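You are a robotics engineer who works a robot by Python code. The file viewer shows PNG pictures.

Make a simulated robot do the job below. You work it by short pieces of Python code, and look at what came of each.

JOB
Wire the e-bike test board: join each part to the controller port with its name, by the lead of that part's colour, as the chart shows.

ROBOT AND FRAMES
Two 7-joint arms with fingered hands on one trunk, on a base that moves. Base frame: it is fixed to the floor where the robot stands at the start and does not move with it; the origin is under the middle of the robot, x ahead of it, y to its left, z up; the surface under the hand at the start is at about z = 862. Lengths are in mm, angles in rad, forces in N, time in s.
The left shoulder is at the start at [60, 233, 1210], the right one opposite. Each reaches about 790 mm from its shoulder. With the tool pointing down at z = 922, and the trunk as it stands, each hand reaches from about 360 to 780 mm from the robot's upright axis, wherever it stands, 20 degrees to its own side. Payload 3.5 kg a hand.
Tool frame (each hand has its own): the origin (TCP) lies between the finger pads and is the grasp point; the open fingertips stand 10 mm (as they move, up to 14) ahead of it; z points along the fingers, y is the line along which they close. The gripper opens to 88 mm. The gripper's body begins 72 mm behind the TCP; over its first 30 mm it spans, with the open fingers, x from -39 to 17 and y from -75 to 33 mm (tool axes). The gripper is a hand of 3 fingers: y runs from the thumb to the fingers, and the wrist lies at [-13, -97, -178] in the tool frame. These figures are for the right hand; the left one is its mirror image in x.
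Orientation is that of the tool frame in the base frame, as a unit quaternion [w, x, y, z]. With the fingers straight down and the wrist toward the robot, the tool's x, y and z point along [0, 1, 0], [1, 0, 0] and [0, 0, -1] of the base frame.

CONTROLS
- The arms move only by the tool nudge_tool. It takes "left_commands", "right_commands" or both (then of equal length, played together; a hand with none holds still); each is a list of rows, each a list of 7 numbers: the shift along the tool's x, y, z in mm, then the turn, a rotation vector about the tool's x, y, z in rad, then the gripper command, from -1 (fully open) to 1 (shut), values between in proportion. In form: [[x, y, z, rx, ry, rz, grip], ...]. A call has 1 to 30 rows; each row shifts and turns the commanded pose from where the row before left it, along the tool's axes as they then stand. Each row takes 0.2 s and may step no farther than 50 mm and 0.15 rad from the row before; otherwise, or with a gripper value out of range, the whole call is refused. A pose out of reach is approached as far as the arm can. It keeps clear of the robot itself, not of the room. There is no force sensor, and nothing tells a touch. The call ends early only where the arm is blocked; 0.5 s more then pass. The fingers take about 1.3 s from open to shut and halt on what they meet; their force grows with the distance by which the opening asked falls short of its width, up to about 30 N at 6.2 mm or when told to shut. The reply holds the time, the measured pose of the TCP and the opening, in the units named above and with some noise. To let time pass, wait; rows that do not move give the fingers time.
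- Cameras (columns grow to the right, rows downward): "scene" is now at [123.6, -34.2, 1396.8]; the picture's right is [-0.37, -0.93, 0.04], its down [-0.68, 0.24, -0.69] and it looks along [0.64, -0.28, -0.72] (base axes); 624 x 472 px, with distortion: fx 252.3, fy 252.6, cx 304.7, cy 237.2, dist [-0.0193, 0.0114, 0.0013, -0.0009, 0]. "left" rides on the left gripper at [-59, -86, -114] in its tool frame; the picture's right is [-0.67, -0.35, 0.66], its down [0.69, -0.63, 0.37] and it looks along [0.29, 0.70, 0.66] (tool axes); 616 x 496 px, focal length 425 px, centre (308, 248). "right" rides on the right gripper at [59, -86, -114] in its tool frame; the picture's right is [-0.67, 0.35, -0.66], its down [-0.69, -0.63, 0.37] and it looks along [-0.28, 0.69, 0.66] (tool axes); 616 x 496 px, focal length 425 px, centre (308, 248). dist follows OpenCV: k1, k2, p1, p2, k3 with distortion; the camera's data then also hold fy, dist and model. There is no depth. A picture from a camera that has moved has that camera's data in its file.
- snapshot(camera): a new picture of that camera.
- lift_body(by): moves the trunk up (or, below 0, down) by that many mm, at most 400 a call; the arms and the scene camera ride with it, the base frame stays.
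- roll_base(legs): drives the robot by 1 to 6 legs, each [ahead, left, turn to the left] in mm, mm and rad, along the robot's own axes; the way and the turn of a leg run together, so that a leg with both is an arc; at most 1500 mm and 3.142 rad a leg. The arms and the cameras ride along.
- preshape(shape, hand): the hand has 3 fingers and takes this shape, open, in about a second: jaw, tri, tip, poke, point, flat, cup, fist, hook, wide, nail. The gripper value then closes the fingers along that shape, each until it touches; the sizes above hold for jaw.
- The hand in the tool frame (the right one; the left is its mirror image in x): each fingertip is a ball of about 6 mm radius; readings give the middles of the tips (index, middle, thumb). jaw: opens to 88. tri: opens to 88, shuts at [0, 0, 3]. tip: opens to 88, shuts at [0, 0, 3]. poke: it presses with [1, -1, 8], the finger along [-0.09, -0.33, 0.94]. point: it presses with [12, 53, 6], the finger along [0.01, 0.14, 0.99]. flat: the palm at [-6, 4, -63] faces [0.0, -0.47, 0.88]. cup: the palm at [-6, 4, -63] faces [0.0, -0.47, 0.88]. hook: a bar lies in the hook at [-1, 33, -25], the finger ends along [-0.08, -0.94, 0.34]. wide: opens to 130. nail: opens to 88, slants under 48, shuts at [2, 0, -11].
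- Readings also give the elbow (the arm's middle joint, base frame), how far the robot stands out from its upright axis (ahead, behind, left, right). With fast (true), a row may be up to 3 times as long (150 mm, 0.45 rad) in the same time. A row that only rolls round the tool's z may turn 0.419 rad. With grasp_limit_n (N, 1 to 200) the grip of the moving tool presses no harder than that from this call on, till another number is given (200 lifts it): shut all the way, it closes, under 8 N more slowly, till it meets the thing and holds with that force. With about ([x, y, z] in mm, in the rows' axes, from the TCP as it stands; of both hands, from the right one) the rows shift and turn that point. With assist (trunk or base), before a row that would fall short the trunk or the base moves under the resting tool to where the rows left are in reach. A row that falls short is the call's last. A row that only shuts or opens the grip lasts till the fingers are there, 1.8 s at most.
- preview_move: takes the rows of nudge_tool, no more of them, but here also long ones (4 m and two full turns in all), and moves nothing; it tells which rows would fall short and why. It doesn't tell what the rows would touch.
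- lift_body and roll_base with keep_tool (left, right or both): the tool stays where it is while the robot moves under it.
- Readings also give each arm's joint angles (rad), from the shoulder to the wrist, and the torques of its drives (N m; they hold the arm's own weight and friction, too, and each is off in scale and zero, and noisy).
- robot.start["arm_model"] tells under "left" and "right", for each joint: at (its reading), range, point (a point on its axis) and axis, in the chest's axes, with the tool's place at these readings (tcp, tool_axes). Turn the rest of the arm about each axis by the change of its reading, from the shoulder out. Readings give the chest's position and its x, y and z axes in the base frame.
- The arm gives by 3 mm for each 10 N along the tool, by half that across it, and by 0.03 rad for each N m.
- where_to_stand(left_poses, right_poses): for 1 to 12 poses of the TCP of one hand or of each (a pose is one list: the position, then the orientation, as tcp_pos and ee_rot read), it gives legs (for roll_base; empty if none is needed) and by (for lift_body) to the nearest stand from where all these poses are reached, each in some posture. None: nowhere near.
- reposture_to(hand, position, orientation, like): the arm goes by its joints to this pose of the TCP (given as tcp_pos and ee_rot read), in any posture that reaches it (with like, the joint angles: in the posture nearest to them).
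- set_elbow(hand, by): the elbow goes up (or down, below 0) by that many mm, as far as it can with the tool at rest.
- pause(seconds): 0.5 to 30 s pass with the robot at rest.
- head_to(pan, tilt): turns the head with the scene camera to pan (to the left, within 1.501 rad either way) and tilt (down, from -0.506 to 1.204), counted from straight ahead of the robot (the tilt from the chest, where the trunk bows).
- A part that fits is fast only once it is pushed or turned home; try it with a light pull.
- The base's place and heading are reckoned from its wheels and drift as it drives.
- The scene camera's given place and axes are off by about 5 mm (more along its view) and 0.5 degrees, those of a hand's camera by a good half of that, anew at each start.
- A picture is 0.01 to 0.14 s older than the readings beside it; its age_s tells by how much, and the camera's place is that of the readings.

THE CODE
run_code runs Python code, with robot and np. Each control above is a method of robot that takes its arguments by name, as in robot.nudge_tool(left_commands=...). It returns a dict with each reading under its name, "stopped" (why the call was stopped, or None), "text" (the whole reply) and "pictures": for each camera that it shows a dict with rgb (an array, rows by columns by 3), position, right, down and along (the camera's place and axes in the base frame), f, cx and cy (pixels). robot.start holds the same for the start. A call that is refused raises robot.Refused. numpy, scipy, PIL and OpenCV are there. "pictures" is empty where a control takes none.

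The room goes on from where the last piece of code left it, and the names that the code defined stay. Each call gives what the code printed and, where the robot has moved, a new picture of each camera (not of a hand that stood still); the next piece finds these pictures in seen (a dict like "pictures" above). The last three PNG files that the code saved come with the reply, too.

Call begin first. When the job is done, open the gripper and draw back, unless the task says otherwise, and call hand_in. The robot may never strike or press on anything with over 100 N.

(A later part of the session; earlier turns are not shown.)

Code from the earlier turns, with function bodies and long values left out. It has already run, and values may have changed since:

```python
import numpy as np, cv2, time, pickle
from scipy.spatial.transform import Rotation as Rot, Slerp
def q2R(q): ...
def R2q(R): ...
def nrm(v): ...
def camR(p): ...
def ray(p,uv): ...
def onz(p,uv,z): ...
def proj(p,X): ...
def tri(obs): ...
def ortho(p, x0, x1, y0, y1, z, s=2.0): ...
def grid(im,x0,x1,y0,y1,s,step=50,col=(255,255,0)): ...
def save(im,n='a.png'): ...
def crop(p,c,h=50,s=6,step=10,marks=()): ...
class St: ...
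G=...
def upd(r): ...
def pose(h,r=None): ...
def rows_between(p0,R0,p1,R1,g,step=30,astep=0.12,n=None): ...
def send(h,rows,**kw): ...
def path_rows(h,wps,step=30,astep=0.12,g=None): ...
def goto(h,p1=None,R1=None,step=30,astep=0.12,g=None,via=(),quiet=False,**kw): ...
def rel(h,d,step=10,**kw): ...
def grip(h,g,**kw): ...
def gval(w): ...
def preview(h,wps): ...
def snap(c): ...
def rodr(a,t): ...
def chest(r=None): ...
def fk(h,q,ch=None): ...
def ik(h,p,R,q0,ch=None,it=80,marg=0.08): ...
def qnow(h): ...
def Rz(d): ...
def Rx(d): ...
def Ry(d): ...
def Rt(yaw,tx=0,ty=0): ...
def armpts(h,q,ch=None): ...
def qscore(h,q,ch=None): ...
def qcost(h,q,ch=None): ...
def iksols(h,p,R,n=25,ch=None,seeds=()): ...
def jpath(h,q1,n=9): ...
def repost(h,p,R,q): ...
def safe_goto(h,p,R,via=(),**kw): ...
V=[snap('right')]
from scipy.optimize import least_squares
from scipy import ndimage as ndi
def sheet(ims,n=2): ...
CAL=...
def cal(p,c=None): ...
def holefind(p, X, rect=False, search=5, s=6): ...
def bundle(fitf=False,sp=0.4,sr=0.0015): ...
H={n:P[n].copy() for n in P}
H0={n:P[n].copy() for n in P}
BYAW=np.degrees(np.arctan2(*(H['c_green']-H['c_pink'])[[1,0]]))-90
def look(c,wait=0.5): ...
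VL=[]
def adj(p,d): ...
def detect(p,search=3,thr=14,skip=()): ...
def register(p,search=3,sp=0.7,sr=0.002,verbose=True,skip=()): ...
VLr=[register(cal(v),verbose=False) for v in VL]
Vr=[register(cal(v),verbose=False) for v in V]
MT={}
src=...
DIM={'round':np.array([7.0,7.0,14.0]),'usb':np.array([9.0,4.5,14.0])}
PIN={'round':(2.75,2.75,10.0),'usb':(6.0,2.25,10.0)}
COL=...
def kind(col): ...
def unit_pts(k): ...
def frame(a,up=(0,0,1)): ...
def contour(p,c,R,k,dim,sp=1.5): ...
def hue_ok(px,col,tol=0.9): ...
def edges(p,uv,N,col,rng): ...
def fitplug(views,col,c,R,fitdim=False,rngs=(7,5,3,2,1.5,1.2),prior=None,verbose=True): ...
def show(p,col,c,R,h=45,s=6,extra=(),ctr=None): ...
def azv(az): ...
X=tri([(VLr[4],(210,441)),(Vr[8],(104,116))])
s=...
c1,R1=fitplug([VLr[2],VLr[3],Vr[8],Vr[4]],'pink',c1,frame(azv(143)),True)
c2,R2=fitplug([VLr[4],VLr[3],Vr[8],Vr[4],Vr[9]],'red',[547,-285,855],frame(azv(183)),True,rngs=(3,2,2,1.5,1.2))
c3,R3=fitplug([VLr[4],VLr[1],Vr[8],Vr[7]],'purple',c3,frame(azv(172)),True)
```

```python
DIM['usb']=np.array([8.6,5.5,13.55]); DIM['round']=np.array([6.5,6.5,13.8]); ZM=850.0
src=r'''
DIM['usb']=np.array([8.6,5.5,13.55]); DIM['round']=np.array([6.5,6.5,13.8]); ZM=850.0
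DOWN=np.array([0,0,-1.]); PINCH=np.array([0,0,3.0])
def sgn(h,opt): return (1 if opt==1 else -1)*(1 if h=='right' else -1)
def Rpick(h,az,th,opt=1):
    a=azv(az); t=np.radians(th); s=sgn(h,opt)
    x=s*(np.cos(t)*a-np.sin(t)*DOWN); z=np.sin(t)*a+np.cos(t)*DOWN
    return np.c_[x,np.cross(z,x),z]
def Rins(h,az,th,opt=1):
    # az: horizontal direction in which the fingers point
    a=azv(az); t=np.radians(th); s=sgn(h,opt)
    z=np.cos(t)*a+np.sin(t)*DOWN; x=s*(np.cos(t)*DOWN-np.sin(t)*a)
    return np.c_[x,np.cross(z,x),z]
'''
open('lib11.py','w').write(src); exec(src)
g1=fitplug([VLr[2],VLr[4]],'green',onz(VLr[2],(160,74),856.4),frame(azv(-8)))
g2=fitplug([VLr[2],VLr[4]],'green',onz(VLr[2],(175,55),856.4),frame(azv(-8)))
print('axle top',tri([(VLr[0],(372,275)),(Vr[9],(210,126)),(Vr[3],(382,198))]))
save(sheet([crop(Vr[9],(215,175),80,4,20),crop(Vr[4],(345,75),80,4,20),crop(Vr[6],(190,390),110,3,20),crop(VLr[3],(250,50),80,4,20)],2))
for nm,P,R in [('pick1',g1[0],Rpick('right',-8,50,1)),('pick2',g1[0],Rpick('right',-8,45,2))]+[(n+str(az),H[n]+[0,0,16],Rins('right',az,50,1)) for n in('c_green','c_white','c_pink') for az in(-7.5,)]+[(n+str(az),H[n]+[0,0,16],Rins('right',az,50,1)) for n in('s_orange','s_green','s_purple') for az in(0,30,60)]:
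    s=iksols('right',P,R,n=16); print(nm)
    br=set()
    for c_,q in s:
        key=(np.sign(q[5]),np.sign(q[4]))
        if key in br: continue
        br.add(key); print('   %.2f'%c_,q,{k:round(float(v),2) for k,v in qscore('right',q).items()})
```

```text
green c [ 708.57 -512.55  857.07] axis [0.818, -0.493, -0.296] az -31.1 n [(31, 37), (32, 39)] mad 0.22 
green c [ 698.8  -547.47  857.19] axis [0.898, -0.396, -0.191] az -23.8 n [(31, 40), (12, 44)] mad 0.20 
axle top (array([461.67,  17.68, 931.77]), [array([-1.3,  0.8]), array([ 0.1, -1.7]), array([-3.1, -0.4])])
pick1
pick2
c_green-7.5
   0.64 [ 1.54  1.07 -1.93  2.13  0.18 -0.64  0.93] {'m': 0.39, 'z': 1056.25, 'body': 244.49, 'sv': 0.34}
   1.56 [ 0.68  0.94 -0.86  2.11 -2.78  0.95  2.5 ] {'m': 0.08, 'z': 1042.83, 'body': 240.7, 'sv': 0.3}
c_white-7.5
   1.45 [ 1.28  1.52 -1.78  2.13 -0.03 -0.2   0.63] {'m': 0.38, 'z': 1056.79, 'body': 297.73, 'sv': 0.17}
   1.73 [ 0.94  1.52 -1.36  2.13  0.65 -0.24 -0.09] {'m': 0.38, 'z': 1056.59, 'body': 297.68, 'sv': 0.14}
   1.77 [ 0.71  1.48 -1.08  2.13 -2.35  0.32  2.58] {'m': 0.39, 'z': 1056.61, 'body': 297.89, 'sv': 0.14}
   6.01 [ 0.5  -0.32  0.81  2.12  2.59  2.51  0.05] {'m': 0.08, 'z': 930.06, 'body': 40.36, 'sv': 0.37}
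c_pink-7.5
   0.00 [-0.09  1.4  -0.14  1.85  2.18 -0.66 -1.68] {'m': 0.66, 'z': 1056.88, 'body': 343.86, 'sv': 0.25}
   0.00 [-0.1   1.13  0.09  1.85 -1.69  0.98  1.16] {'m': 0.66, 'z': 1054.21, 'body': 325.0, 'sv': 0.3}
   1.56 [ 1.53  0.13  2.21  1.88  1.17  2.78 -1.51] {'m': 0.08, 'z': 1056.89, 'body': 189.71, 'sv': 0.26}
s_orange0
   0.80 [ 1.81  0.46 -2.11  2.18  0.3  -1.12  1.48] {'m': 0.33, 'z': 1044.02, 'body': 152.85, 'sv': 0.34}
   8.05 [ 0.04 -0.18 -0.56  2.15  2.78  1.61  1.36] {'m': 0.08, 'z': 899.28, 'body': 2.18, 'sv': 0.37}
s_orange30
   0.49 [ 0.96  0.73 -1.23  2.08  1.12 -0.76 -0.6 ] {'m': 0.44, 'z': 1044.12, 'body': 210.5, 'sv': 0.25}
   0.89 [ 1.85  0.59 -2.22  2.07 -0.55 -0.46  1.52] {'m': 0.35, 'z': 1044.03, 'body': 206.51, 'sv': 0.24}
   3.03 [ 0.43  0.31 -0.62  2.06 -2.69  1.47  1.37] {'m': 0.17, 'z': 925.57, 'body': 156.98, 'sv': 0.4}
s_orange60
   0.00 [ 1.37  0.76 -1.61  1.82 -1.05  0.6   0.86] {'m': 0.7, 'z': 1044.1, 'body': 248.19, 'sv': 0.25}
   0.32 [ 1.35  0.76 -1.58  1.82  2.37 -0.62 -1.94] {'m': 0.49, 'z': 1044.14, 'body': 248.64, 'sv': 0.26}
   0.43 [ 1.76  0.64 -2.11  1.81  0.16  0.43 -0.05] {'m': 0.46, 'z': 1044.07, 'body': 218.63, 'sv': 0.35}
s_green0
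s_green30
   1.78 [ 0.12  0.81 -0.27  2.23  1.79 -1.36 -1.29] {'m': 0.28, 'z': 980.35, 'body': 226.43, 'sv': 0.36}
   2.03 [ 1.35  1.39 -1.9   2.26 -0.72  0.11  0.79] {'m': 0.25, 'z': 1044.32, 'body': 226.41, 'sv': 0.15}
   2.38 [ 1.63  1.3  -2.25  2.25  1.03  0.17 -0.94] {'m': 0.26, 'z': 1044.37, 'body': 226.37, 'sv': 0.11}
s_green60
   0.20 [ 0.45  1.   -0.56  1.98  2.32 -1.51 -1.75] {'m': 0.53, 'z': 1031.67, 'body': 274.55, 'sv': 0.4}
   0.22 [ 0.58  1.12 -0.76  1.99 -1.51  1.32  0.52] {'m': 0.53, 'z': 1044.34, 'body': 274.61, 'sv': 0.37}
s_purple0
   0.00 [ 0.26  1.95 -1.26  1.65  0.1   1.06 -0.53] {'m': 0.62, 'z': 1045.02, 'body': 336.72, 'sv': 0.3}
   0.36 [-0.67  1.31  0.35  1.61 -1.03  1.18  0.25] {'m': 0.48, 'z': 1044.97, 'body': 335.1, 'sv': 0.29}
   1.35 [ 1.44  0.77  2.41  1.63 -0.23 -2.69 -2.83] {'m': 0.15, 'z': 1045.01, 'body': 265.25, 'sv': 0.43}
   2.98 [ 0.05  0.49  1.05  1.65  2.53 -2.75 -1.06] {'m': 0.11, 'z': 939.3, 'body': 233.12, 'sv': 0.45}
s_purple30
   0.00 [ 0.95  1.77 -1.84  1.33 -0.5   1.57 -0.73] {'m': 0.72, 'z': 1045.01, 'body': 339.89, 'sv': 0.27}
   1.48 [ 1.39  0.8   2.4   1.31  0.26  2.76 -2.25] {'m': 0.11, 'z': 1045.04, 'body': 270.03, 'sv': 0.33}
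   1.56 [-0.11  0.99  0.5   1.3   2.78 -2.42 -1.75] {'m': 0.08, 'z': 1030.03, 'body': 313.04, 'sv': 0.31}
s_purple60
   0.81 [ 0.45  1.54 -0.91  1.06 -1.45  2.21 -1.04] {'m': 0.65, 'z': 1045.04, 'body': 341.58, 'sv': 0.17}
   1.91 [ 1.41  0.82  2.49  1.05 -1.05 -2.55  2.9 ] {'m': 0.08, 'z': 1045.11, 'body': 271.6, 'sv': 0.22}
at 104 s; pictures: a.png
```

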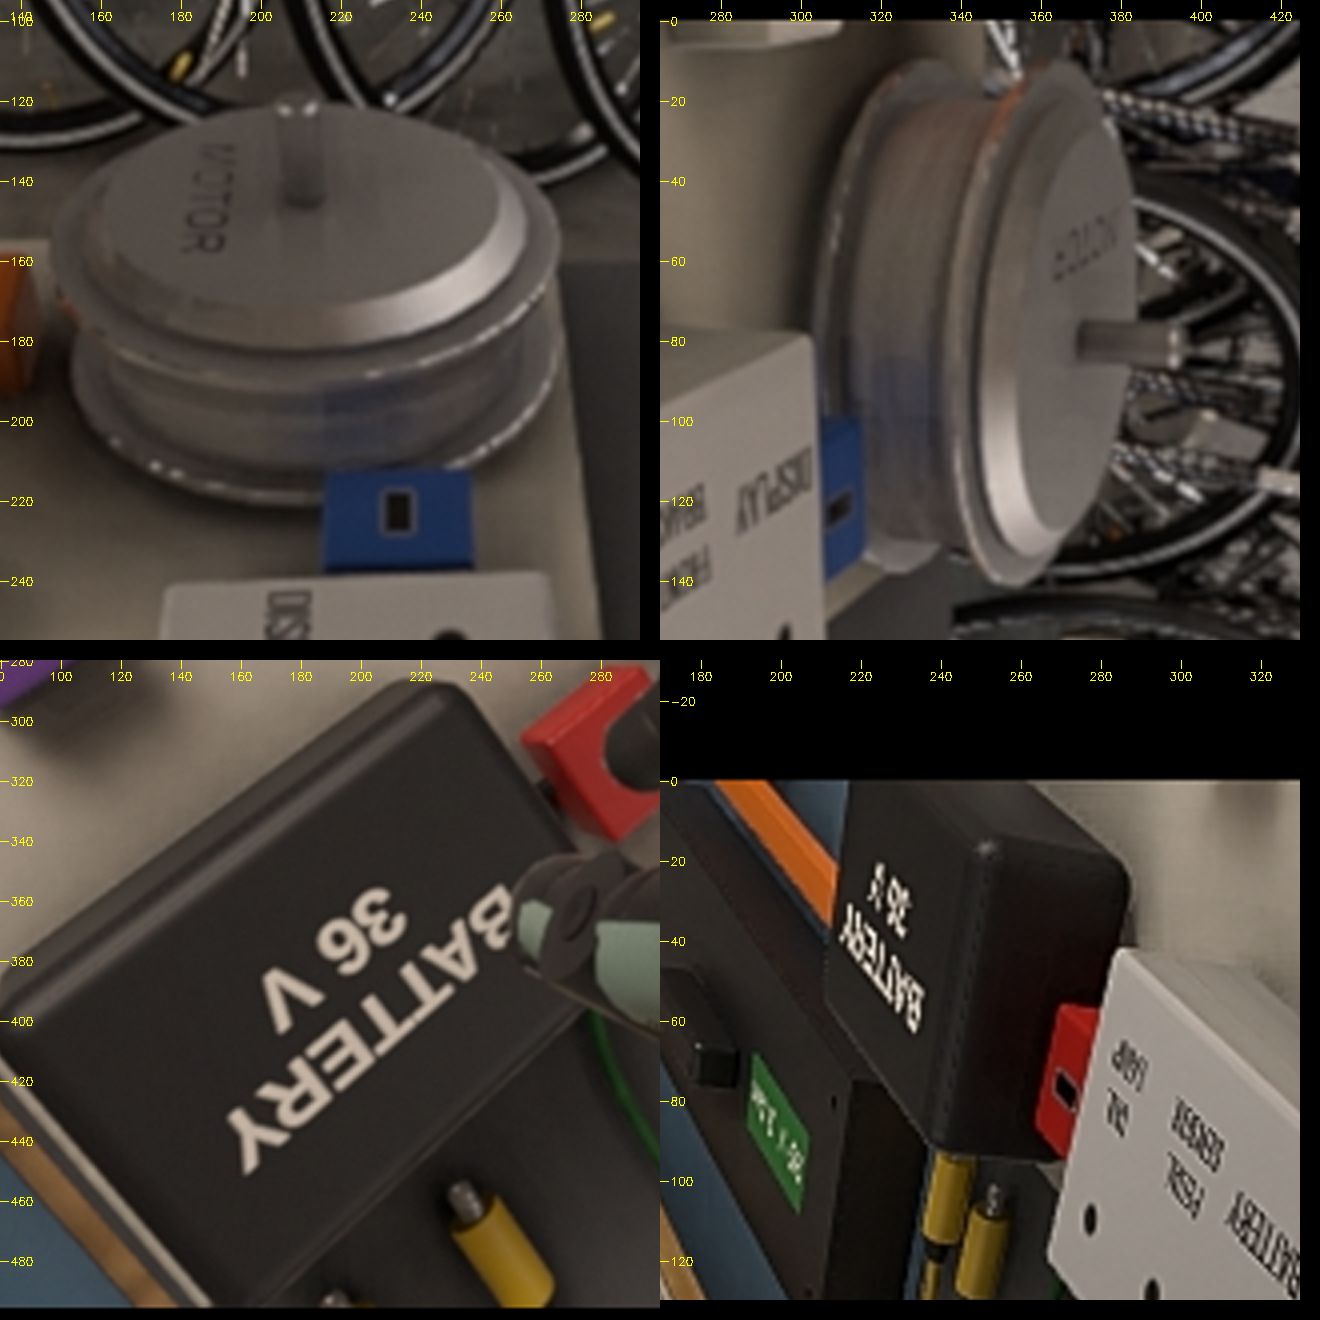

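```python
src=r'''
RM={'left':Rot.from_matrix([[-0.6689,0.6865,0.2852],[-0.3496,-0.6291,0.6943],[0.656,0.3647,0.6608]]).as_matrix(),'right':Rot.from_matrix([[-0.6697,-0.6856,-0.2854],[0.3474,-0.6289,0.6955],[-0.6563,0.3666,0.6594]]).as_matrix()}
TM={'left':np.array([-58.6,-86.5,-114.3]),'right':np.array([58.9,-86.5,-114.3])}
def mount(h):
    c=CAL[h]; return TM[h]+RM[h]@c[:3], RM[h]@Rot.from_rotvec(c[3:6]).as_matrix()
def toolof(p):
    t,Rm=mount(p['cam']); R=camR(p)@Rm.T; return np.array(p['position'])-R@t,R
def aim(h,target,az,el,dist,roll,px=None):
    # camera looks along (az, el<0 down) at target, which shows at pixel px; roll 0 = upright picture
    px=px or((450,230) if h=='left' else (166,230))
    d=np.cos(np.radians(el))*azv(az)+np.array([0,0,np.sin(np.radians(el))])
    r=nrm(np.cross(d,[0,0,1.])); B=np.c_[r,np.cross(d,r),d]@Rz(roll)
    v=nrm([(px[0]-308)/425.3,(px[1]-248)/425.3,1]); ax=np.cross(v,[0,0,1.]); Q=Rot.from_rotvec(ax/max(np.linalg.norm(ax),1e-9)*np.arccos(v[2])).as_matrix()
    Rc=B@Q; t,Rm=mount(h); R=Rc@Rm.T
    return np.array(target)-d*dist-R@t,R
def track(h,wps,q0=None,ch=None,step=40,astep=0.2):
    # follow straight path with my IK from q0; returns list of q, or None
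    q=qnow(h) if q0 is None else q0; p,R=fk(h,q,ch)[:2]; out=[]
    for p1,R1 in wps:
        rv=Rot.from_matrix(R.T@R1).as_rotvec(); n=max(1,int(np.linalg.norm(p1-p)/step),int(np.linalg.norm(rv)/astep))
        for i in range(1,n+1):
            q,ok=ik(h,p+(p1-p)*i/n,R@Rot.from_rotvec(rv*i/n).as_matrix(),q,ch,it=25,marg=0.03)
            if not ok: return None
            out.append(q)
        p,R=p1,R1
    return out
'''
open('lib12.py','w').write(src); exec(src)
safe_goto('left',[430,60,1090],Rt(-70,20,0))
for roll in(-90,-60,-30,0,30,60,90):
    p,R=aim('left',[170,20,800],-115,-30,520,roll); t=track('left',[(p,R)])
    print(roll,p,None if t is None else (t[-1],qscore('left',t[-1])))
for nm,P,R in [('pick1',g1[0],Rpick('right',-8,50,1)),('pick2',g1[0],Rpick('right',-8,45,2))]:
    print(robot.where_to_stand(right_poses=[list(P)+R2q(R)])['text'])
```

```text
left at [ 429.2   59.9 1089.3] err [-0.8 -0.1 -0.7] ang 0.004 w 12.1
-90 [286.72 351.54 953.68] None
-60 [312.28 346.   943.67] None
-30 [336.96 332.98 946.04] None
0 [354.15 315.97 960.16] None
30 [359.24 299.52 982.25] None
60 [ 350.86  288.05 1006.39] None
90 [ 331.27  284.63 1026.1 ] None
legs: []
by: -200.0
legs: [[75.0, -225.0, 0.0]]
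by: -100.0
at 106 s; pictures: scene, left
```

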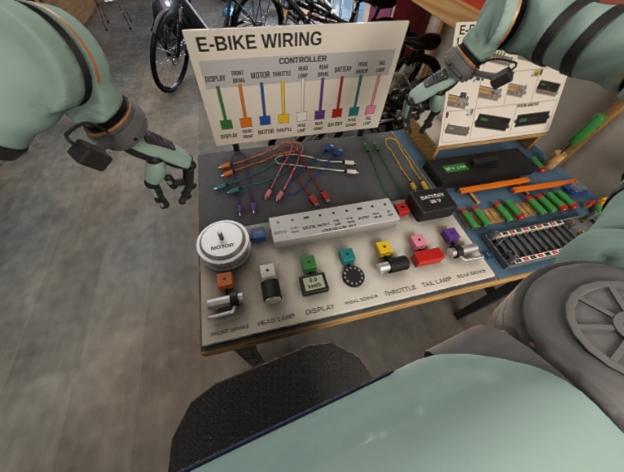

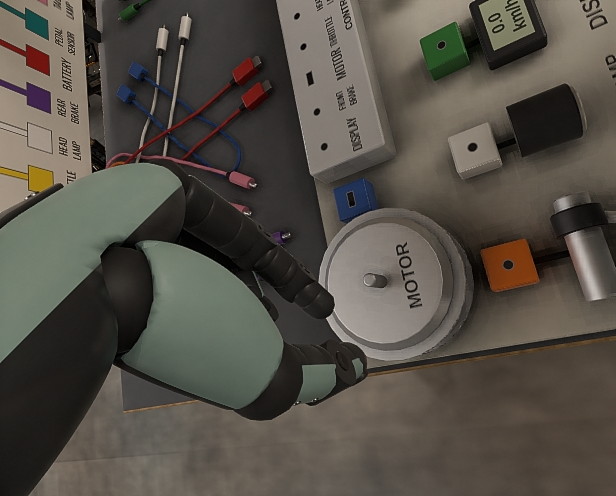

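```python
done=False
for az,el,dist in[(-110,-35,480),(-100,-40,500),(-105,-45,500)]:
  for roll in(0,-30,30,-60):
    p,R=aim('left',[170,0,780],az,el,dist,roll,px=(450,130)); t=preview('left',[(p,R)])['text']
    print(az,el,roll,p,t[:110])
    if t.startswith('every') and not done: best=(p,R); done=True
if done: goto('left',*best); print(qnow('left'))
```

```text
-110 -35 0 [317.92 291.41 927.59] every row is in reach
left fingertips at the last pose, as now bent (base frame): [[320.0, 279.0, 923.0], [345
-110 -35 -30 [284.49 310.25 918.64] every row is in reach
left fingertips at the last pose, as now bent (base frame): [[289.0, 299.0, 912.0], [318
-110 -35 30 [338.02 266.76 950.86] every row is in reach
left fingertips at the last pose, as now bent (base frame): [[338.0, 254.0, 948.0], [354
-110 -35 -60 [246.68 318.24 926.39] every row is in reach
left fingertips at the last pose, as now bent (base frame): [[251.0, 309.0, 916.0], [280
-100 -40 0 [265.28 313.87 968.16] every row is in reach
left fingertips at the last pose, as now bent (base frame): [[270.0, 302.0, 963.0], [289
-100 -40 -30 [229.22 327.37 959.79] every row is in reach
left fingertips at the last pose, as now bent (base frame): [[235.0, 317.0, 952.0], [259
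-100 -40 30 [289.02 291.15 989.92] every row is in reach
left fingertips at the last pose, as now bent (base frame): [[291.0, 278.0, 986.0], [303
-100 -40 -60 [190.49 328.02 967.04] every row is in reach
left fingertips at the last pose, as now bent (base frame): [[196.0, 320.0, 957.0], [219
-105 -45 0 [287.71 287.34 995.83] every row is in reach
left fingertips at the last pose, as now bent (base frame): [[292.0, 275.0, 989.0], [312
-105 -45 -30 [253.14 304.6  988.1 ] every row is in reach
left fingertips at the last pose, as now bent (base frame): [[259.0, 295.0, 979.0], [284
-105 -45 30 [ 308.91  260.87 1015.91] every row is in reach
left fingertips at the last pose, as now bent (base frame): [[310.0, 248.0, 1011.0], [32
-105 -45 -60 [214.46 308.04 994.79] every row is in reach
left fingertips at the last pose, as now bent (base frame): [[220.0, 301.0, 984.0], [245
left at [319.9 294.3 926.3] err [ 1.98  2.89 -1.29] ang 0.002 w 12.1
[ 0.3   1.09 -0.22  1.82  2.56 -1.96 -0.01]
at 109 s; pictures: scene, left
```

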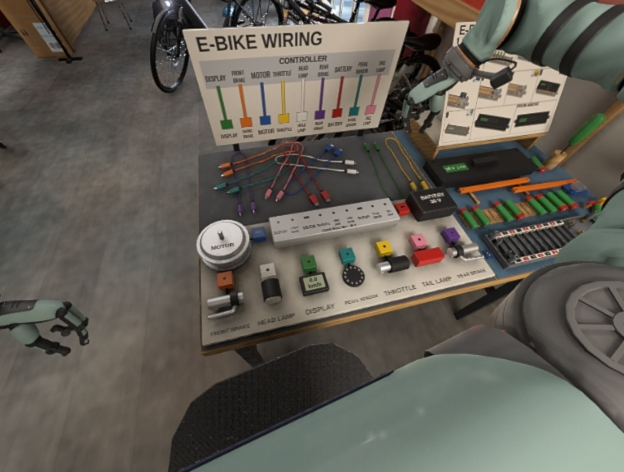

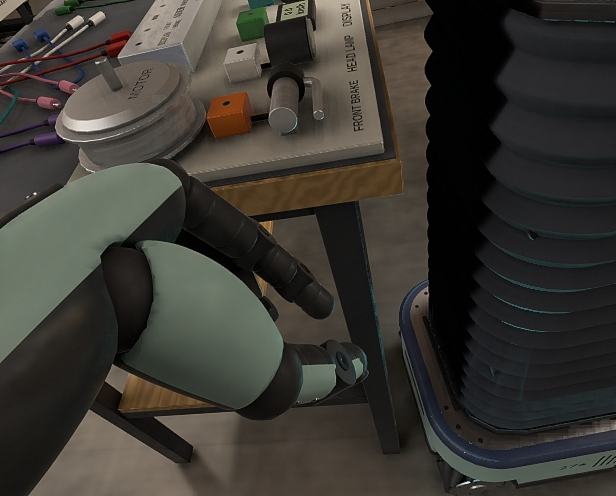

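```python
p,R=aim('left',[200,0,900],-100,-25,480,0,px=(450,170)); safe_goto('left',p,R)
a=look('left')
r=upd(robot.lift_body(by=-100,keep_tool='both')); print(r['text'])
save(a['rgb'],'a.png')
```

```text
NOT MOVED: left hand would fall short: row 1 (row 1: joint 5 at its end (1 is at the shoulder); short by 5.0 mm and 0.017 rad; another posture of the arm reaches the last pose; with assist the robot looks for a place from which the rows are in reach)
left fingertips at the last pose, as now bent (base frame): [[301.0, 308.0, 998.0], [322.0, 341.0, 1023.0], [290.0, 332.0, 993.0]]
time_s: 112.0
left_tcp_pos: [319.5, 293.4, 926.8]
left_ee_rot: [0.021, 0.956, 0.127, -0.265]
left_grip_width: 12.1
left_shape: tip
left_fingertips: [[0.0, 13.4, 4.1], [8.1, -3.4, -39.2], [0.2, -13.2, 3.0]]
left_joint angles: [0.295, 1.375, 0.042, 2.039, 2.831, -1.911, 0.113]
left_joint torques: [6.03, 11.03, 4.82, -0.53, 0.24, 0.34, 0.12]
left_elbow: [138.5, 530.7, 1026.8]
right_tcp_pos: [480.0, -447.0, 1080.0]
right_ee_rot: [-0.021, 0.255, 0.963, -0.083]
right_grip_width: 12.5
right_shape: tip
right_fingertips: [[-0.1, 13.1, 4.1], [-8.4, -3.0, -39.6], [0.3, -13.3, 2.7]]
right_joint angles: [1.845, 1.749, -1.377, 1.408, -1.506, 1.852, 1.637]
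right_joint torques: [8.0, 0.92, 4.72, -0.93, 0.24, -0.14, 0.0]
right_elbow: [177.6, -505.8, 1198.6]
trunk travel left (down, up): [-171.0, 283.0]
robot x, y, heading: [4.0, 0.9, -0.004]
stands out: [520.0, 231.0, 602.0, 582.0]
chest position: [38.0, -0.5, 1090.9]
chest axes: [[0.9773, 0.0, -0.2121], [0.0, 1.0, 0.0002], [0.2121, -0.0002, 0.9773]]
head pan, tilt: [-0.38, 0.901]
at 112 s; pictures: scene, a.png
```

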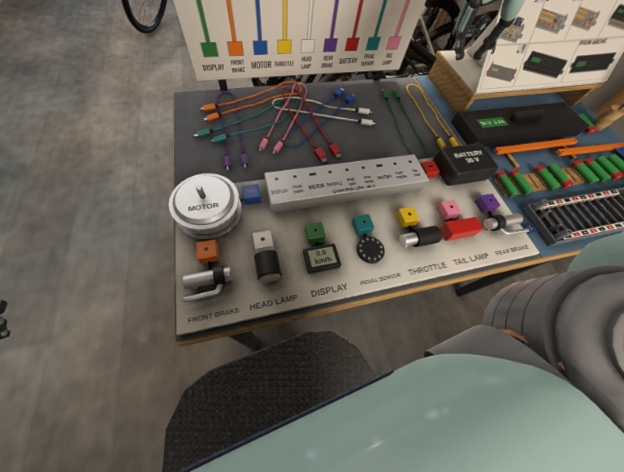

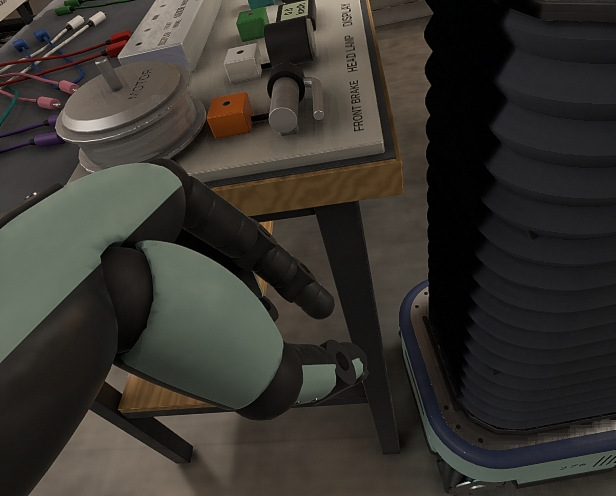

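```python
b=look('left'); save(b['rgb'],'a.png')
src=r'''
def chest_at(z):
    u=(1189.7-z)/98.8; return np.array([0.9+37.1*u,-0.7,z]),Ry(np.degrees(0.0975+0.1162*u))
def bestq(h,P,R,ch=None,n=14,show=True):
    s=iksols(h,P,R,n=n,ch=ch,seeds=[qnow(h)]); br=set(); out=[]
    for c_,q in s:
        key=(np.sign(q[5]),np.sign(q[4]))
        if key in br: continue
        br.add(key); out.append(q)
        if show: print('   %.2f'%c_,q,{k:round(float(v),2) for k,v in qscore(h,q,ch).items()})
    return out
'''
open('lib13.py','w').write(src); exec(src)
for z in(1090,1040,1000):
    for nm,P,R in [('pick1',g1[0],Rpick('right',-8,50,1)),('pick2',g1[0],Rpick('right',-8,45,2)),('top',g1[0],Rpick('right',-8,0,2))]:
        print(z,nm); bestq('right',P,R,chest_at(z))
```

```text
1090 pick1
   2.15 [ 1.05  0.18  0.81  1.13  2.05  1.07 -1.86] {'m': 0.59, 'z': 903.63, 'body': 188.03, 'sv': 0.29}
   2.27 [ 0.88  0.7  -0.12  1.12  0.24 -1.41  2.56] {'m': 0.44, 'z': 922.34, 'body': 252.91, 'sv': 0.34}
   2.35 [ 1.4   0.03  1.52  1.14 -1.   -0.65  1.4 ] {'m': 0.43, 'z': 957.84, 'body': 179.6, 'sv': 0.19}
1090 pick2
1090 top
1040 pick1
   2.70 [ 1.88  1.24 -2.1   1.33  1.1  -1.16 -2.92] {'m': 0.08, 'z': 961.59, 'body': 274.15, 'sv': 0.32}
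   3.00 [ 1.12  0.18  0.82  1.33  2.05  1.24 -2.07] {'m': 0.58, 'z': 853.87, 'body': 190.57, 'sv': 0.35}
   4.03 [ 2.02  0.21  2.39  1.33 -1.09 -0.14  0.37] {'m': 0.18, 'z': 961.75, 'body': 165.12, 'sv': 0.09}
1040 pick2
   3.19 [ 1.39  1.15 -1.14  0.41 -0.93  1.35  0.33] {'m': 0.37, 'z': 991.75, 'body': 286.49, 'sv': 0.06}
   3.33 [ 1.45  0.78  1.39  0.4   0.65 -1.86 -1.93] {'m': 0.37, 'z': 983.81, 'body': 264.99, 'sv': 0.06}
   3.87 [ 1.67  1.11 -2.41  0.4  -2.14 -1.37 -2.28] {'m': 0.16, 'z': 991.82, 'body': 276.42, 'sv': 0.06}
1040 top
1000 pick1
   2.70 [ 2.15  1.3  -2.31  1.45  1.17 -1.16 -2.92] {'m': 0.08, 'z': 961.56, 'body': 267.3, 'sv': 0.33}
   2.84 [ 2.04  0.1   2.13  1.45 -1.09 -0.4   0.65] {'m': 0.44, 'z': 961.72, 'body': 153.22, 'sv': 0.13}
   3.03 [ 1.51  0.01  1.32  1.46  1.89  1.03 -2.39] {'m': 0.42, 'z': 881.07, 'body': 178.13, 'sv': 0.31}
1000 pick2
   1.73 [ 1.73  1.35 -1.84  0.68 -0.36  1.21  0.32] {'m': 0.64, 'z': 991.74, 'body': 291.31, 'sv': 0.14}
1000 top
at 112 s; pictures: scene, a.png
```

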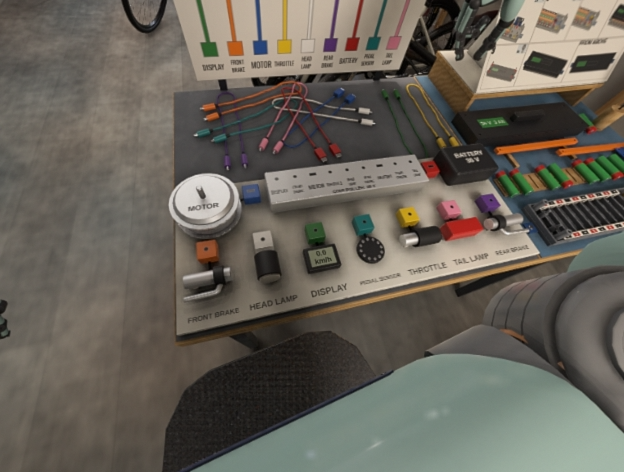

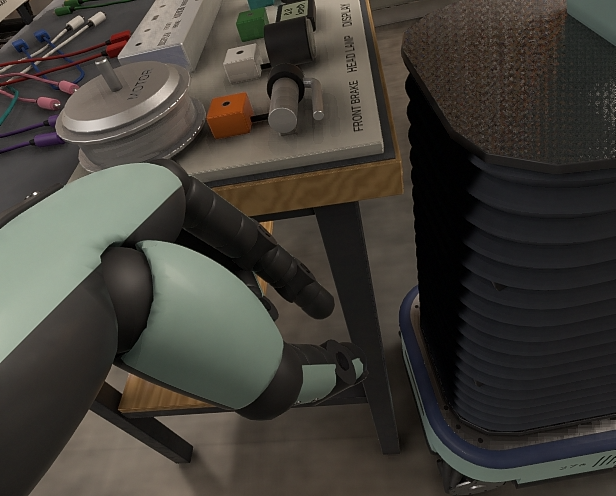

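```python
sc=register(look('scene',0),search=8,sp=5,sr=0.01); bb=register(b)
im=np.clip(sc['rgb'].astype(float)*2,0,255).astype(np.uint8); im2=np.clip(bb['rgb'].astype(float)*2,0,255).astype(np.uint8)
save(sheet([crop(im,(275,380),120,3,20),crop(im2,(480,110),120,3,20)]))
print('edge',onz(sc,(177,341),850),onz(sc,(400,292),850),onz(bb,(400,160),850),onz(bb,(369,0),850))
for z in(820,850,880): print(z,[onz(sc,uv,z) for uv in[(235,345),(330,331)]],[onz(bb,uv,z) for uv in[(403,48),(440,118)]])
```

```text
scene reg 13 rms 0.05 d [ -0.31   1.17 -12.8 ] [ 4.45  0.23 -9.07]
left reg 0 rms -1.00 d [0. 0. 0.] [0. 0. 0.]
edge [253.29 111.67 850.  ] [ 200.34 -261.44  850.  ] [251.73 118.59 850.  ] [ 208.04 -199.29  850.  ]
820 [array([220.92,  35.17, 820.  ]), array([ 185.72, -122.52,  820.  ])] [array([ 189.  , -115.32,  820.  ]), array([194.76,  36.07, 820.  ])]
850 [array([217.19,  31.21, 850.  ]), array([ 184.29, -116.2 ,  850.  ])] [array([204.12, -53.  , 850.  ]), array([209.13,  79.04, 850.  ])]
880 [array([213.45,  27.24, 880.  ]), array([ 182.85, -109.87,  880.  ])] [array([219.23,   9.32, 880.  ]), array([223.51, 122.01, 880.  ])]
at 112 s; pictures: a.png
```

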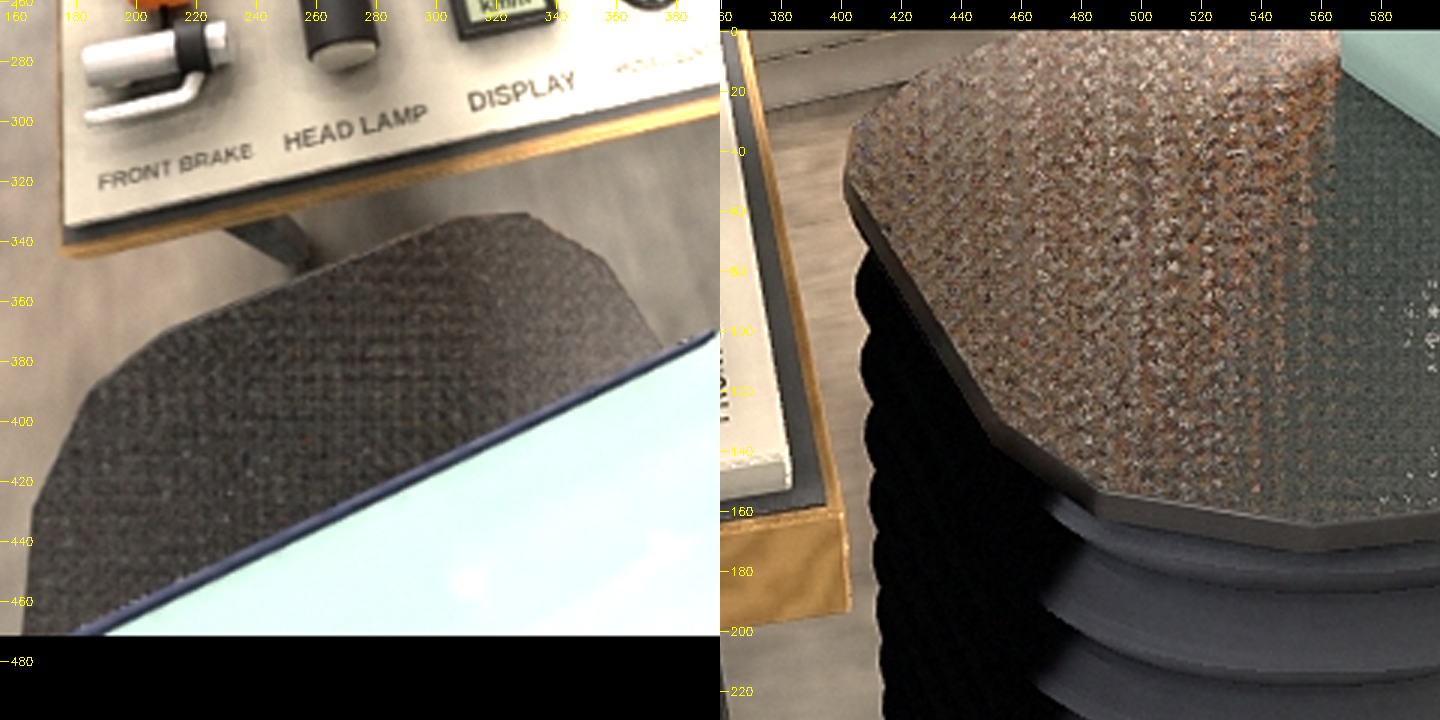

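```python
upd(robot.head_to(pan=-1.5,tilt=0.85)); w1=look('scene')
r=upd(robot.lift_body(by=100,keep_tool='both'))
w2=look('scene')
upd(robot.head_to(pan=-0.38,tilt=0.9))
safe_goto('left',[400,200,1080],Rt(-70,20,0))
save(sheet([w1,w2]))
```

```text
left at [ 399.4  202.6 1083.1] err [-0.6  2.6  3.1] ang 0.005 w 12.1
at 121 s; pictures: scene, left, a.png
```

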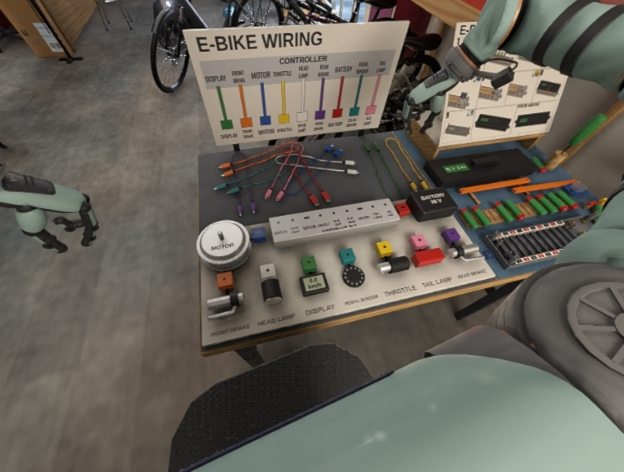

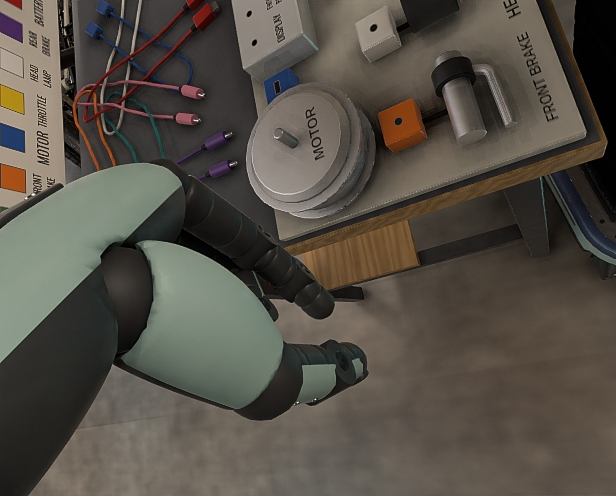

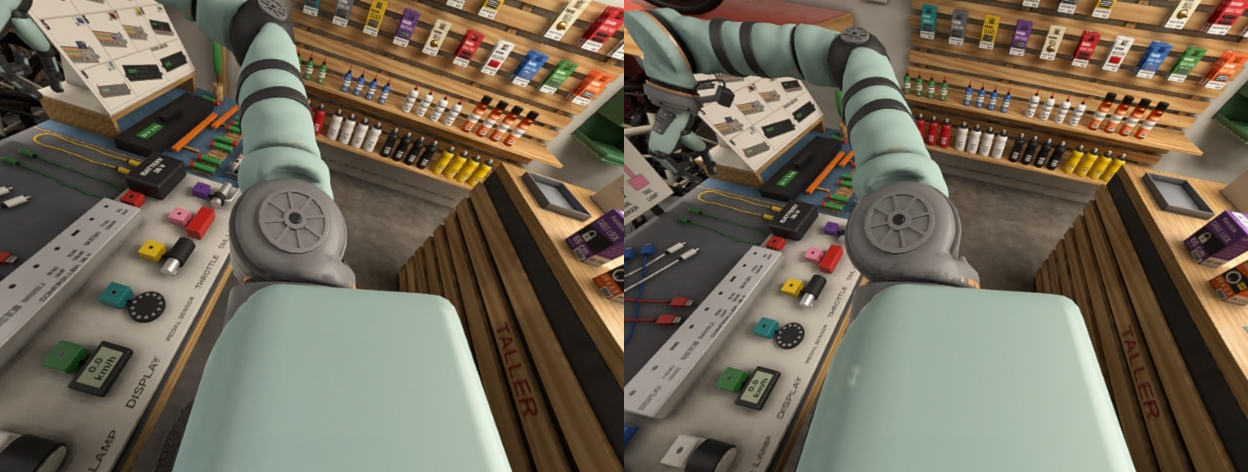

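```python
print(tri([(w1,(499,165)),(w2,(497,167))]),tri([(w1,(397,275)),(w2,(410,283))]),tri([(w1,(503,326)),(w2,(501,328))]),tri([(w1,(531,412)),(w2,(529,415))]))
print(onz(w1,(397,275),0),onz(w2,(410,283),0))
for z in(900,1000): print([onz(w,uv,z) for w,uv in[(w1,(499,165)),(w1,(623,370)),(w2,(497,167)),(w2,(623,385))]])
```

```text
(array([ -756.49, -1062.86,   868.54]), [array([0.1, 0.2]), array([-0.1, -0.1])]) (array([-589.89, -859.  ,  237.67]), [array([1.4, 1.8]), array([-1.5, -1.7])]) (array([-608.49, -420.62,  688.51]), [array([-0.5, -1.1]), array([0.5, 1. ])]) (array([-588.15, -204.73,  676.34]), [array([0.2, 0.4]), array([-0.2, -0.4])])
[ -739.52 -1047.43     0.  ] [ -728.38 -1006.93     0.  ]
[array([-691.71, -990.14,  900.  ]), array([-585.  , -252.03,  900.  ]), array([ -708.67, -1003.21,   900.  ]), array([-610.34, -234.45,  900.  ])]
[array([-485.63, -755.1 , 1000.  ]), array([-406.51, -207.81, 1000.  ]), array([-556.29, -817.  , 1000.  ]), array([-477.82, -203.48, 1000.  ])]
at 121 s; pictures: none, as the robot has not moved
```

```python
safe_goto('right',[440,-250,1080],Rt(60,15,0))
r=upd(robot.roll_base(legs=[[-70,0,0],[0,0,-0.127],[0,-203,0]])); print(r['robot x, y, heading'],r['stands out'])
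upd(robot.head_to(pan=0,tilt=0.95))
```

```text
right at [ 444.2 -248.6 1080.6] err [4.2 1.4 0.6] ang 0.003 w 12.5
[-95.5, -194.3, -0.126] [487.0, 253.0, 531.0, 560.0]
at 128 s; pictures: scene, right, left
```

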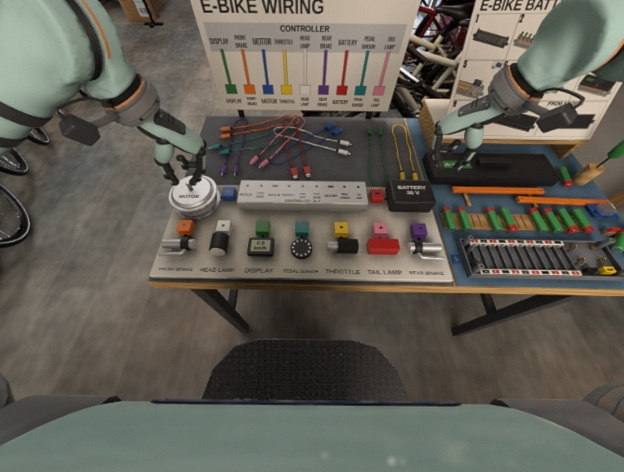

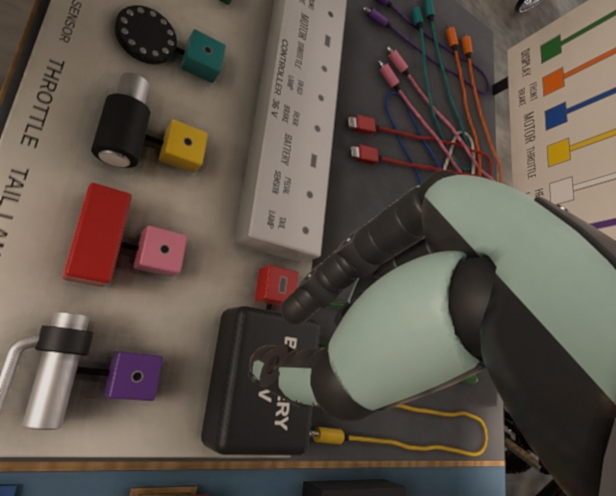

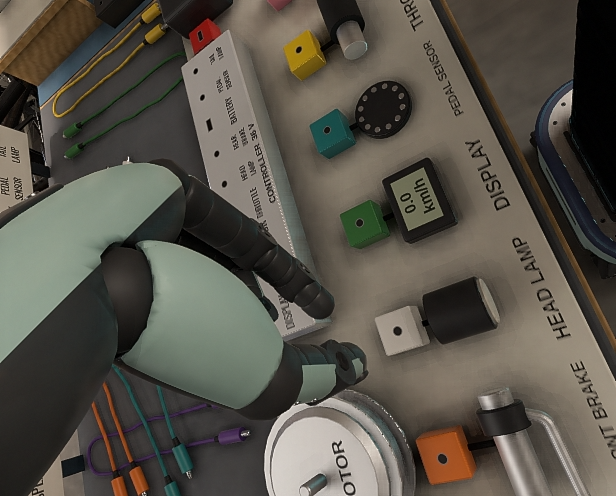

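```python
r=upd(robot.roll_base(legs=[[75,0,0]])); print(r['robot x, y, heading'],r['stands out'])
G.WR=Rz(-BYAW); G.Wt=np.array([480,0,H0['c_white'][2]])-G.WR@H0['c_white']
H={n:G.WR@H0[n]+G.Wt for n in H0}
W0=(G.WR.copy(),G.Wt.copy())
src=r'''
BYAW=0.0
def pose(h,r=None):
    r=r or G.last
    return G.WR@np.array(r[h+'_tcp_pos'],float)+G.Wt, G.WR@q2R(r[h+'_ee_rot'])
def chest(r=None):
    r=r or G.last
    return G.WR@np.array(r['chest position'],float)+G.Wt,G.WR@Rot.from_matrix(np.array(r['chest axes']).T).as_matrix()
def toW(p,c):
    p=dict(p); p['cam']=c; p['position']=G.WR@np.array(p['position'])+G.Wt
    for k in('right','down','along'): p[k]=G.WR@np.array(p[k])
    return p
def snap(c):
    r=robot.snapshot(camera=c); return toW(r['pictures'][c],c)
def repost(h,p,R,q):
    r=upd(robot.reposture_to(hand=h,position=[float(v) for v in G.WR.T@(np.array(p)-G.Wt)],orientation=R2q(G.WR.T@R),like=[float(v) for v in q]))
    print(h,'at',pose(h)[0],qnow(h)); return r
def reloc(cams=('left','right'),search=8):
    vs=[register(look(c),search=search,sp=6,sr=0.015) for c in cams]
    raw=[cal(v) for v in vs]
    def tf(p,x):
        q=dict(p); Rr=Rz(x[2]); o=np.array([450,0,0]); q['position']=Rr@(p['position']-o)+o+[x[0],x[1],0]
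        for k in('right','down','along'): q[k]=Rr@p[k]
        return q
    def f(x):
        r=[]
        for i,(p,v) in enumerate(zip(raw,vs)):
            d=x[3+6*i:9+6*i]; q=adj(tf(p,x),d); r+=[(proj(q,H[n])-uv)/.15 for n,uv,_ in v['ob']]+[d[:3]/.5,d[3:]/.0015]
        return np.concatenate(r+[x[:3]*0.01])
    x=least_squares(f,np.zeros(3+6*len(vs)),x_scale='jac').x; print('shift',x[:3],x[3:].reshape(-1,6)*[1,1,1,1e3,1e3,1e3])
    Rr=Rz(x[2]); o=np.array([450,0,0]); G.Wt=Rr@(G.Wt-o)+o+[x[0],x[1],0]; G.WR=Rr@G.WR
def base():
    x,y,t=G.last['robot x, y, heading']; p=G.WR@[x,y,0]+G.Wt; return p[0],p[1],np.degrees(t+np.arctan2(G.WR[1,0],G.WR[0,0]))
def chest_at(z):
    u=(1189.7-z)/98.8; x,y,t=base(); return np.array([x,y,0])+Rz(t)@[-3.1+37.1*u,-1.6,z],Rz(t)@Ry(np.degrees(0.0975+0.1162*u))
def old2W(p):
    p=dict(p); p.pop('raw',None); p['position']=W0[0]@np.array(p['position'])+W0[1]
    for k in('right','down','along'): p[k]=W0[0]@np.array(p[k])
    return p
'''
open('lib14.py','w').write(src); exec(src)
for n in sorted(H): print(n,H[n])
reloc(); reloc(search=3); print(base(),chest()[0])
Vw=[old2W(v) for v in Vr]; VLw=[old2W(v) for v in VLr]
sc=register(look('scene',0),search=8,sp=6,sr=0.01)
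save(grid(ortho(sc,200,900,-480,400,856,1.5),200,900,-480,400,1.5))
```

```text
[-27.4, -204.2, -0.121] [489.0, 247.0, 533.0, 558.0]
c_blue [480.    72.1  896.08]
c_green [480.   144.3  895.93]
c_orange [479.99 108.23 896.08]
c_pink [ 480.   -144.39  896.45]
c_purple [480.   -36.12 896.27]
c_red [479.97 -72.25 896.4 ]
c_teal [ 479.99 -108.31  896.44]
c_white [480.     0.   896.25]
c_yellow [480.    36.09 896.12]
s_blue [469.97 196.33 883.92]
s_green [362.84  95.23 883.97]
s_orange [362.83 285.5  883.7 ]
s_pink [ 362.74 -190.44  884.6 ]
s_purple [ 362.7 -285.4  884.6]
s_red [ 470.   -196.59  884.35]
s_teal [362.8    0.01 884.05]
s_white [362.82 190.39 883.81]
s_yellow [362.77 -95.22 884.24]
left reg 13 rms 0.06 d [-1.15 -2.8   2.04] [ 1.76 -2.01 -1.26]
right reg 11 rms 0.13 d [ 0.07  5.36 -0.81] [1.48 0.24 2.73]
shift [ 0.86 -4.38 -0.02] [[ 0.48  0.53  0.29  0.91 -1.18 -1.51]
 [-0.02  0.53 -0.08  0.49  0.27  1.64]]
left reg 13 rms 0.05 d [ 0.32 -0.48 -0.02] [ 1.61 -1.38 -1.01]
right reg 10 rms 0.13 d [-0.12  1.07  0.26] [1.66 0.27 2.5 ]
shift [-0.17 -0.52 -0.01] [[ 0.14 -0.05 -0.12  1.36 -0.91 -1.1 ]
 [-0.    0.13  0.31  0.5   0.8   1.57]]
(np.float64(-4.864818016523618), np.float64(-9.853965529259511), np.float64(0.5281692955533313)) [  -0.63  -11.42 1194.1 ]
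scene reg 14 rms 0.07 d [ -1.5    0.12 -13.73] [ 2.2   1.52 -9.41]
at 131 s; pictures: scene, right, left, a.png
```

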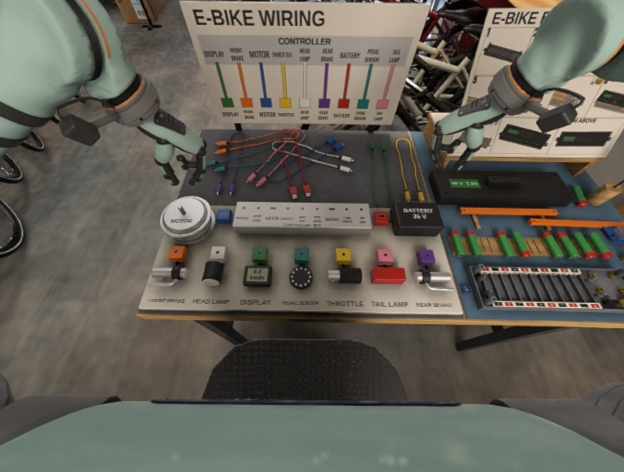

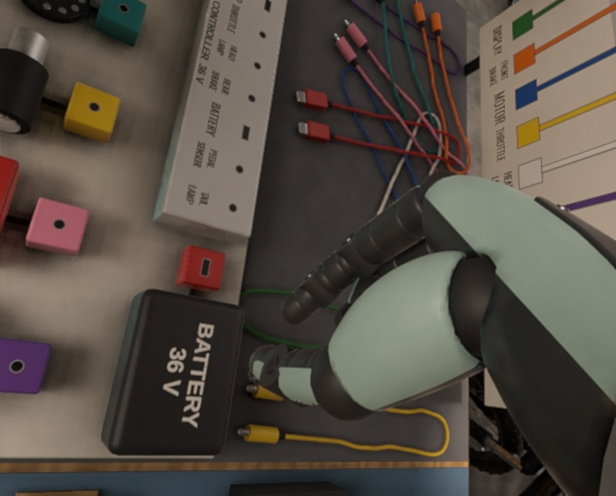

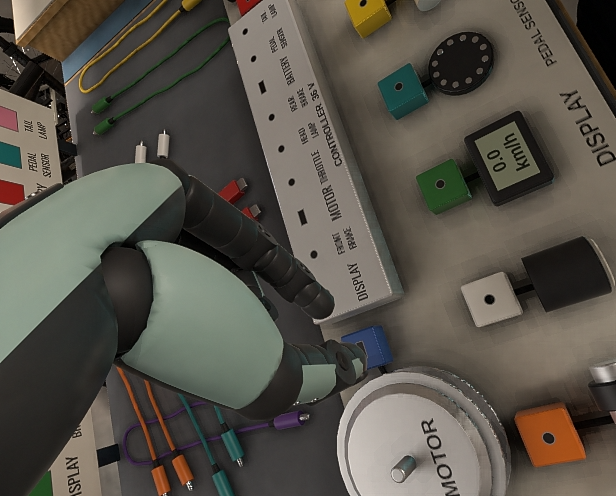

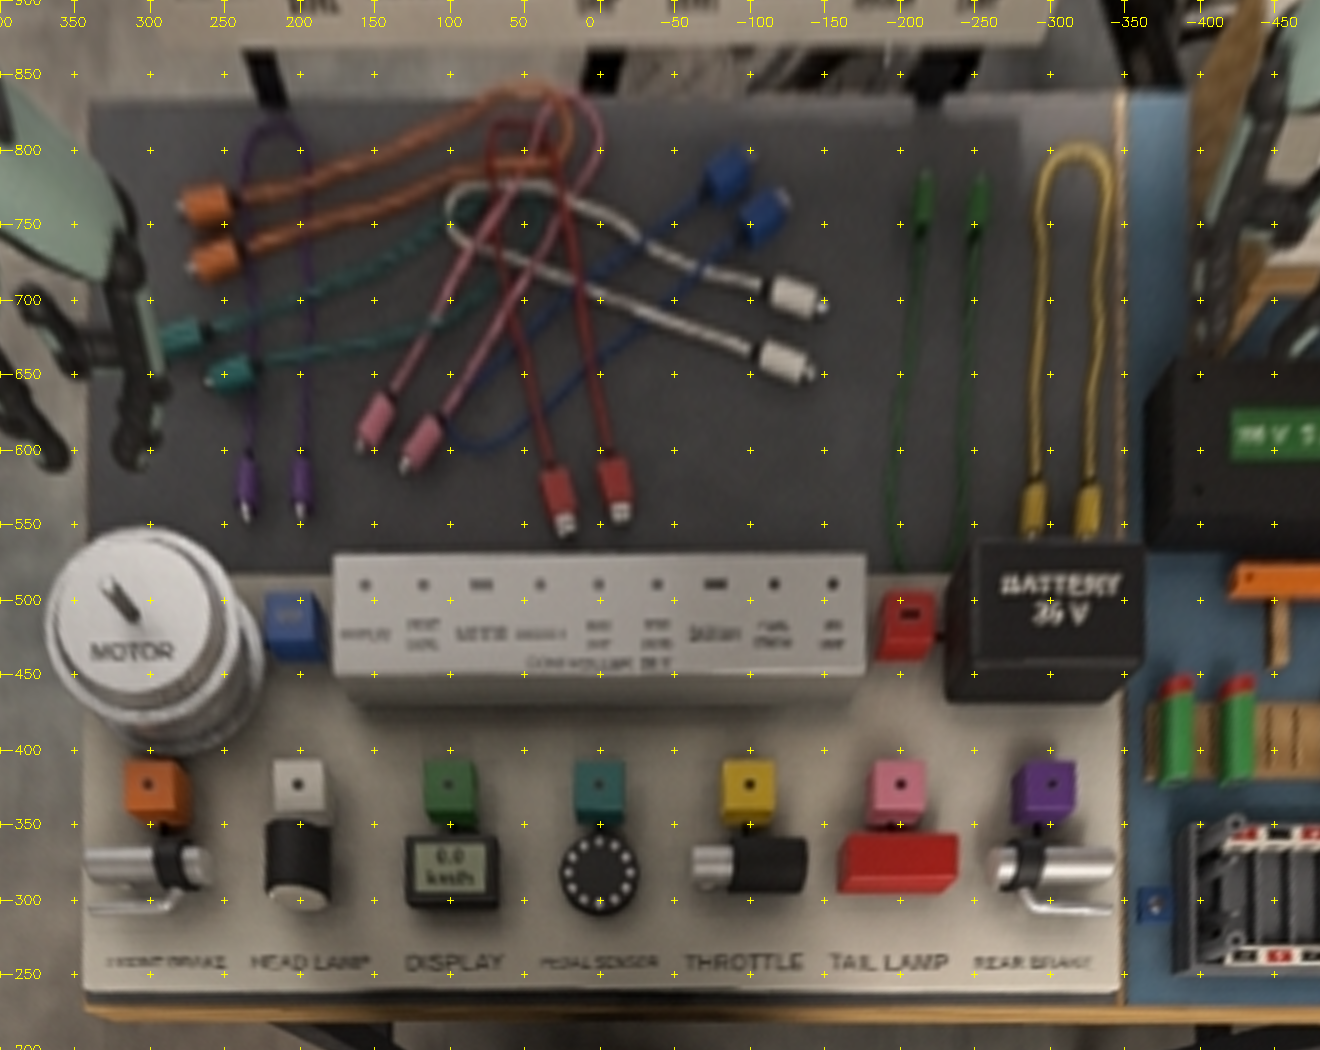

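```python
CAL['scene']=np.r_[sc['d'],0]
print('bat corner',tri([(Vw[6],(223,292)),(VLw[3],(252,17))]))
print('ctrl corners',onz(Vw[1],(150,272),896.2),onz(Vw[1],(238,343),896.2),onz(Vw[2],(291,62),896.2),onz(Vw[2],(343,148),896.2))
def draw(p,polys,col=(0,255,255),s=2):
    im=cv2.resize(p['rgb'],None,fx=s,fy=s,interpolation=cv2.INTER_CUBIC)
    for P in polys:
        for q in np.atleast_2d(proj(p,P))*s+(s-1)/2: cv2.circle(im,(int(round(q[0])),int(round(q[1]))),1,col,-1)
    return im
a=np.linspace(0,2*np.pi,60)
def circ(c,r,z): return np.c_[c[0]+r*np.cos(a),c[1]+r*np.sin(a),np.full(60,z)]
def rect(x0,x1,y0,y1,z):
    t=np.linspace(0,1,20); return np.vstack([np.c_[xa+(xb-xa)*t,ya+(yb-ya)*t,np.full(20,z)] for xa,ya,xb,yb in[(x0,y0,x1,y0),(x1,y0,x1,y1),(x1,y1,x0,y1),(x0,y1,x0,y0)]])
ax=W0[0]@[461.67,17.68,931.77]+W0[1]; print(ax)
# fit the motor's upper flange from outline points in two views
pts=[(Vw[9],[(148,160),(275,157),(215,190),(170,182),(255,182)]),(Vw[4],[(352,11),(348,140),(337,70),(338,110),(342,30)])]
f=lambda x:[np.hypot(*(onz(p,uv,x[3])[:2]-x[:2]))-x[2] for p,us in pts for uv in us]
s=least_squares(f,[450,280,62,900]); print(s.x,s.fun)
mo=[circ(s.x[:2],s.x[2],s.x[3]),circ(s.x[:2],48,912)]
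bt=[rect(428,508,-335,-227,913)]
save(sheet([draw(Vw[9],mo)[200:500,250:650],draw(VLw[0],mo)[380:760,600:1000],draw(Vw[6],bt)[540:992,120:620],draw(VLw[3],bt)[0:300,380:680]]))
```

```text
bat corner (array([ 426.5 , -231.11,  901.05]), [array([0.9, 0.8]), array([ 0.3, -0.8])])
ctrl corners [ 425.25 -165.75  896.2 ] [ 495.08 -166.61  896.2 ] [427.55 163.9  896.2 ] [498.28 162.1  896.2 ]
[450.92 278.52 931.77]
[449.73 291.98  63.45 895.42] [-2.03 -1.19  0.92 -0.98  2.86  0.88  1.25 -1.9  -3.71  3.91]
at 131 s; pictures: a.png
```

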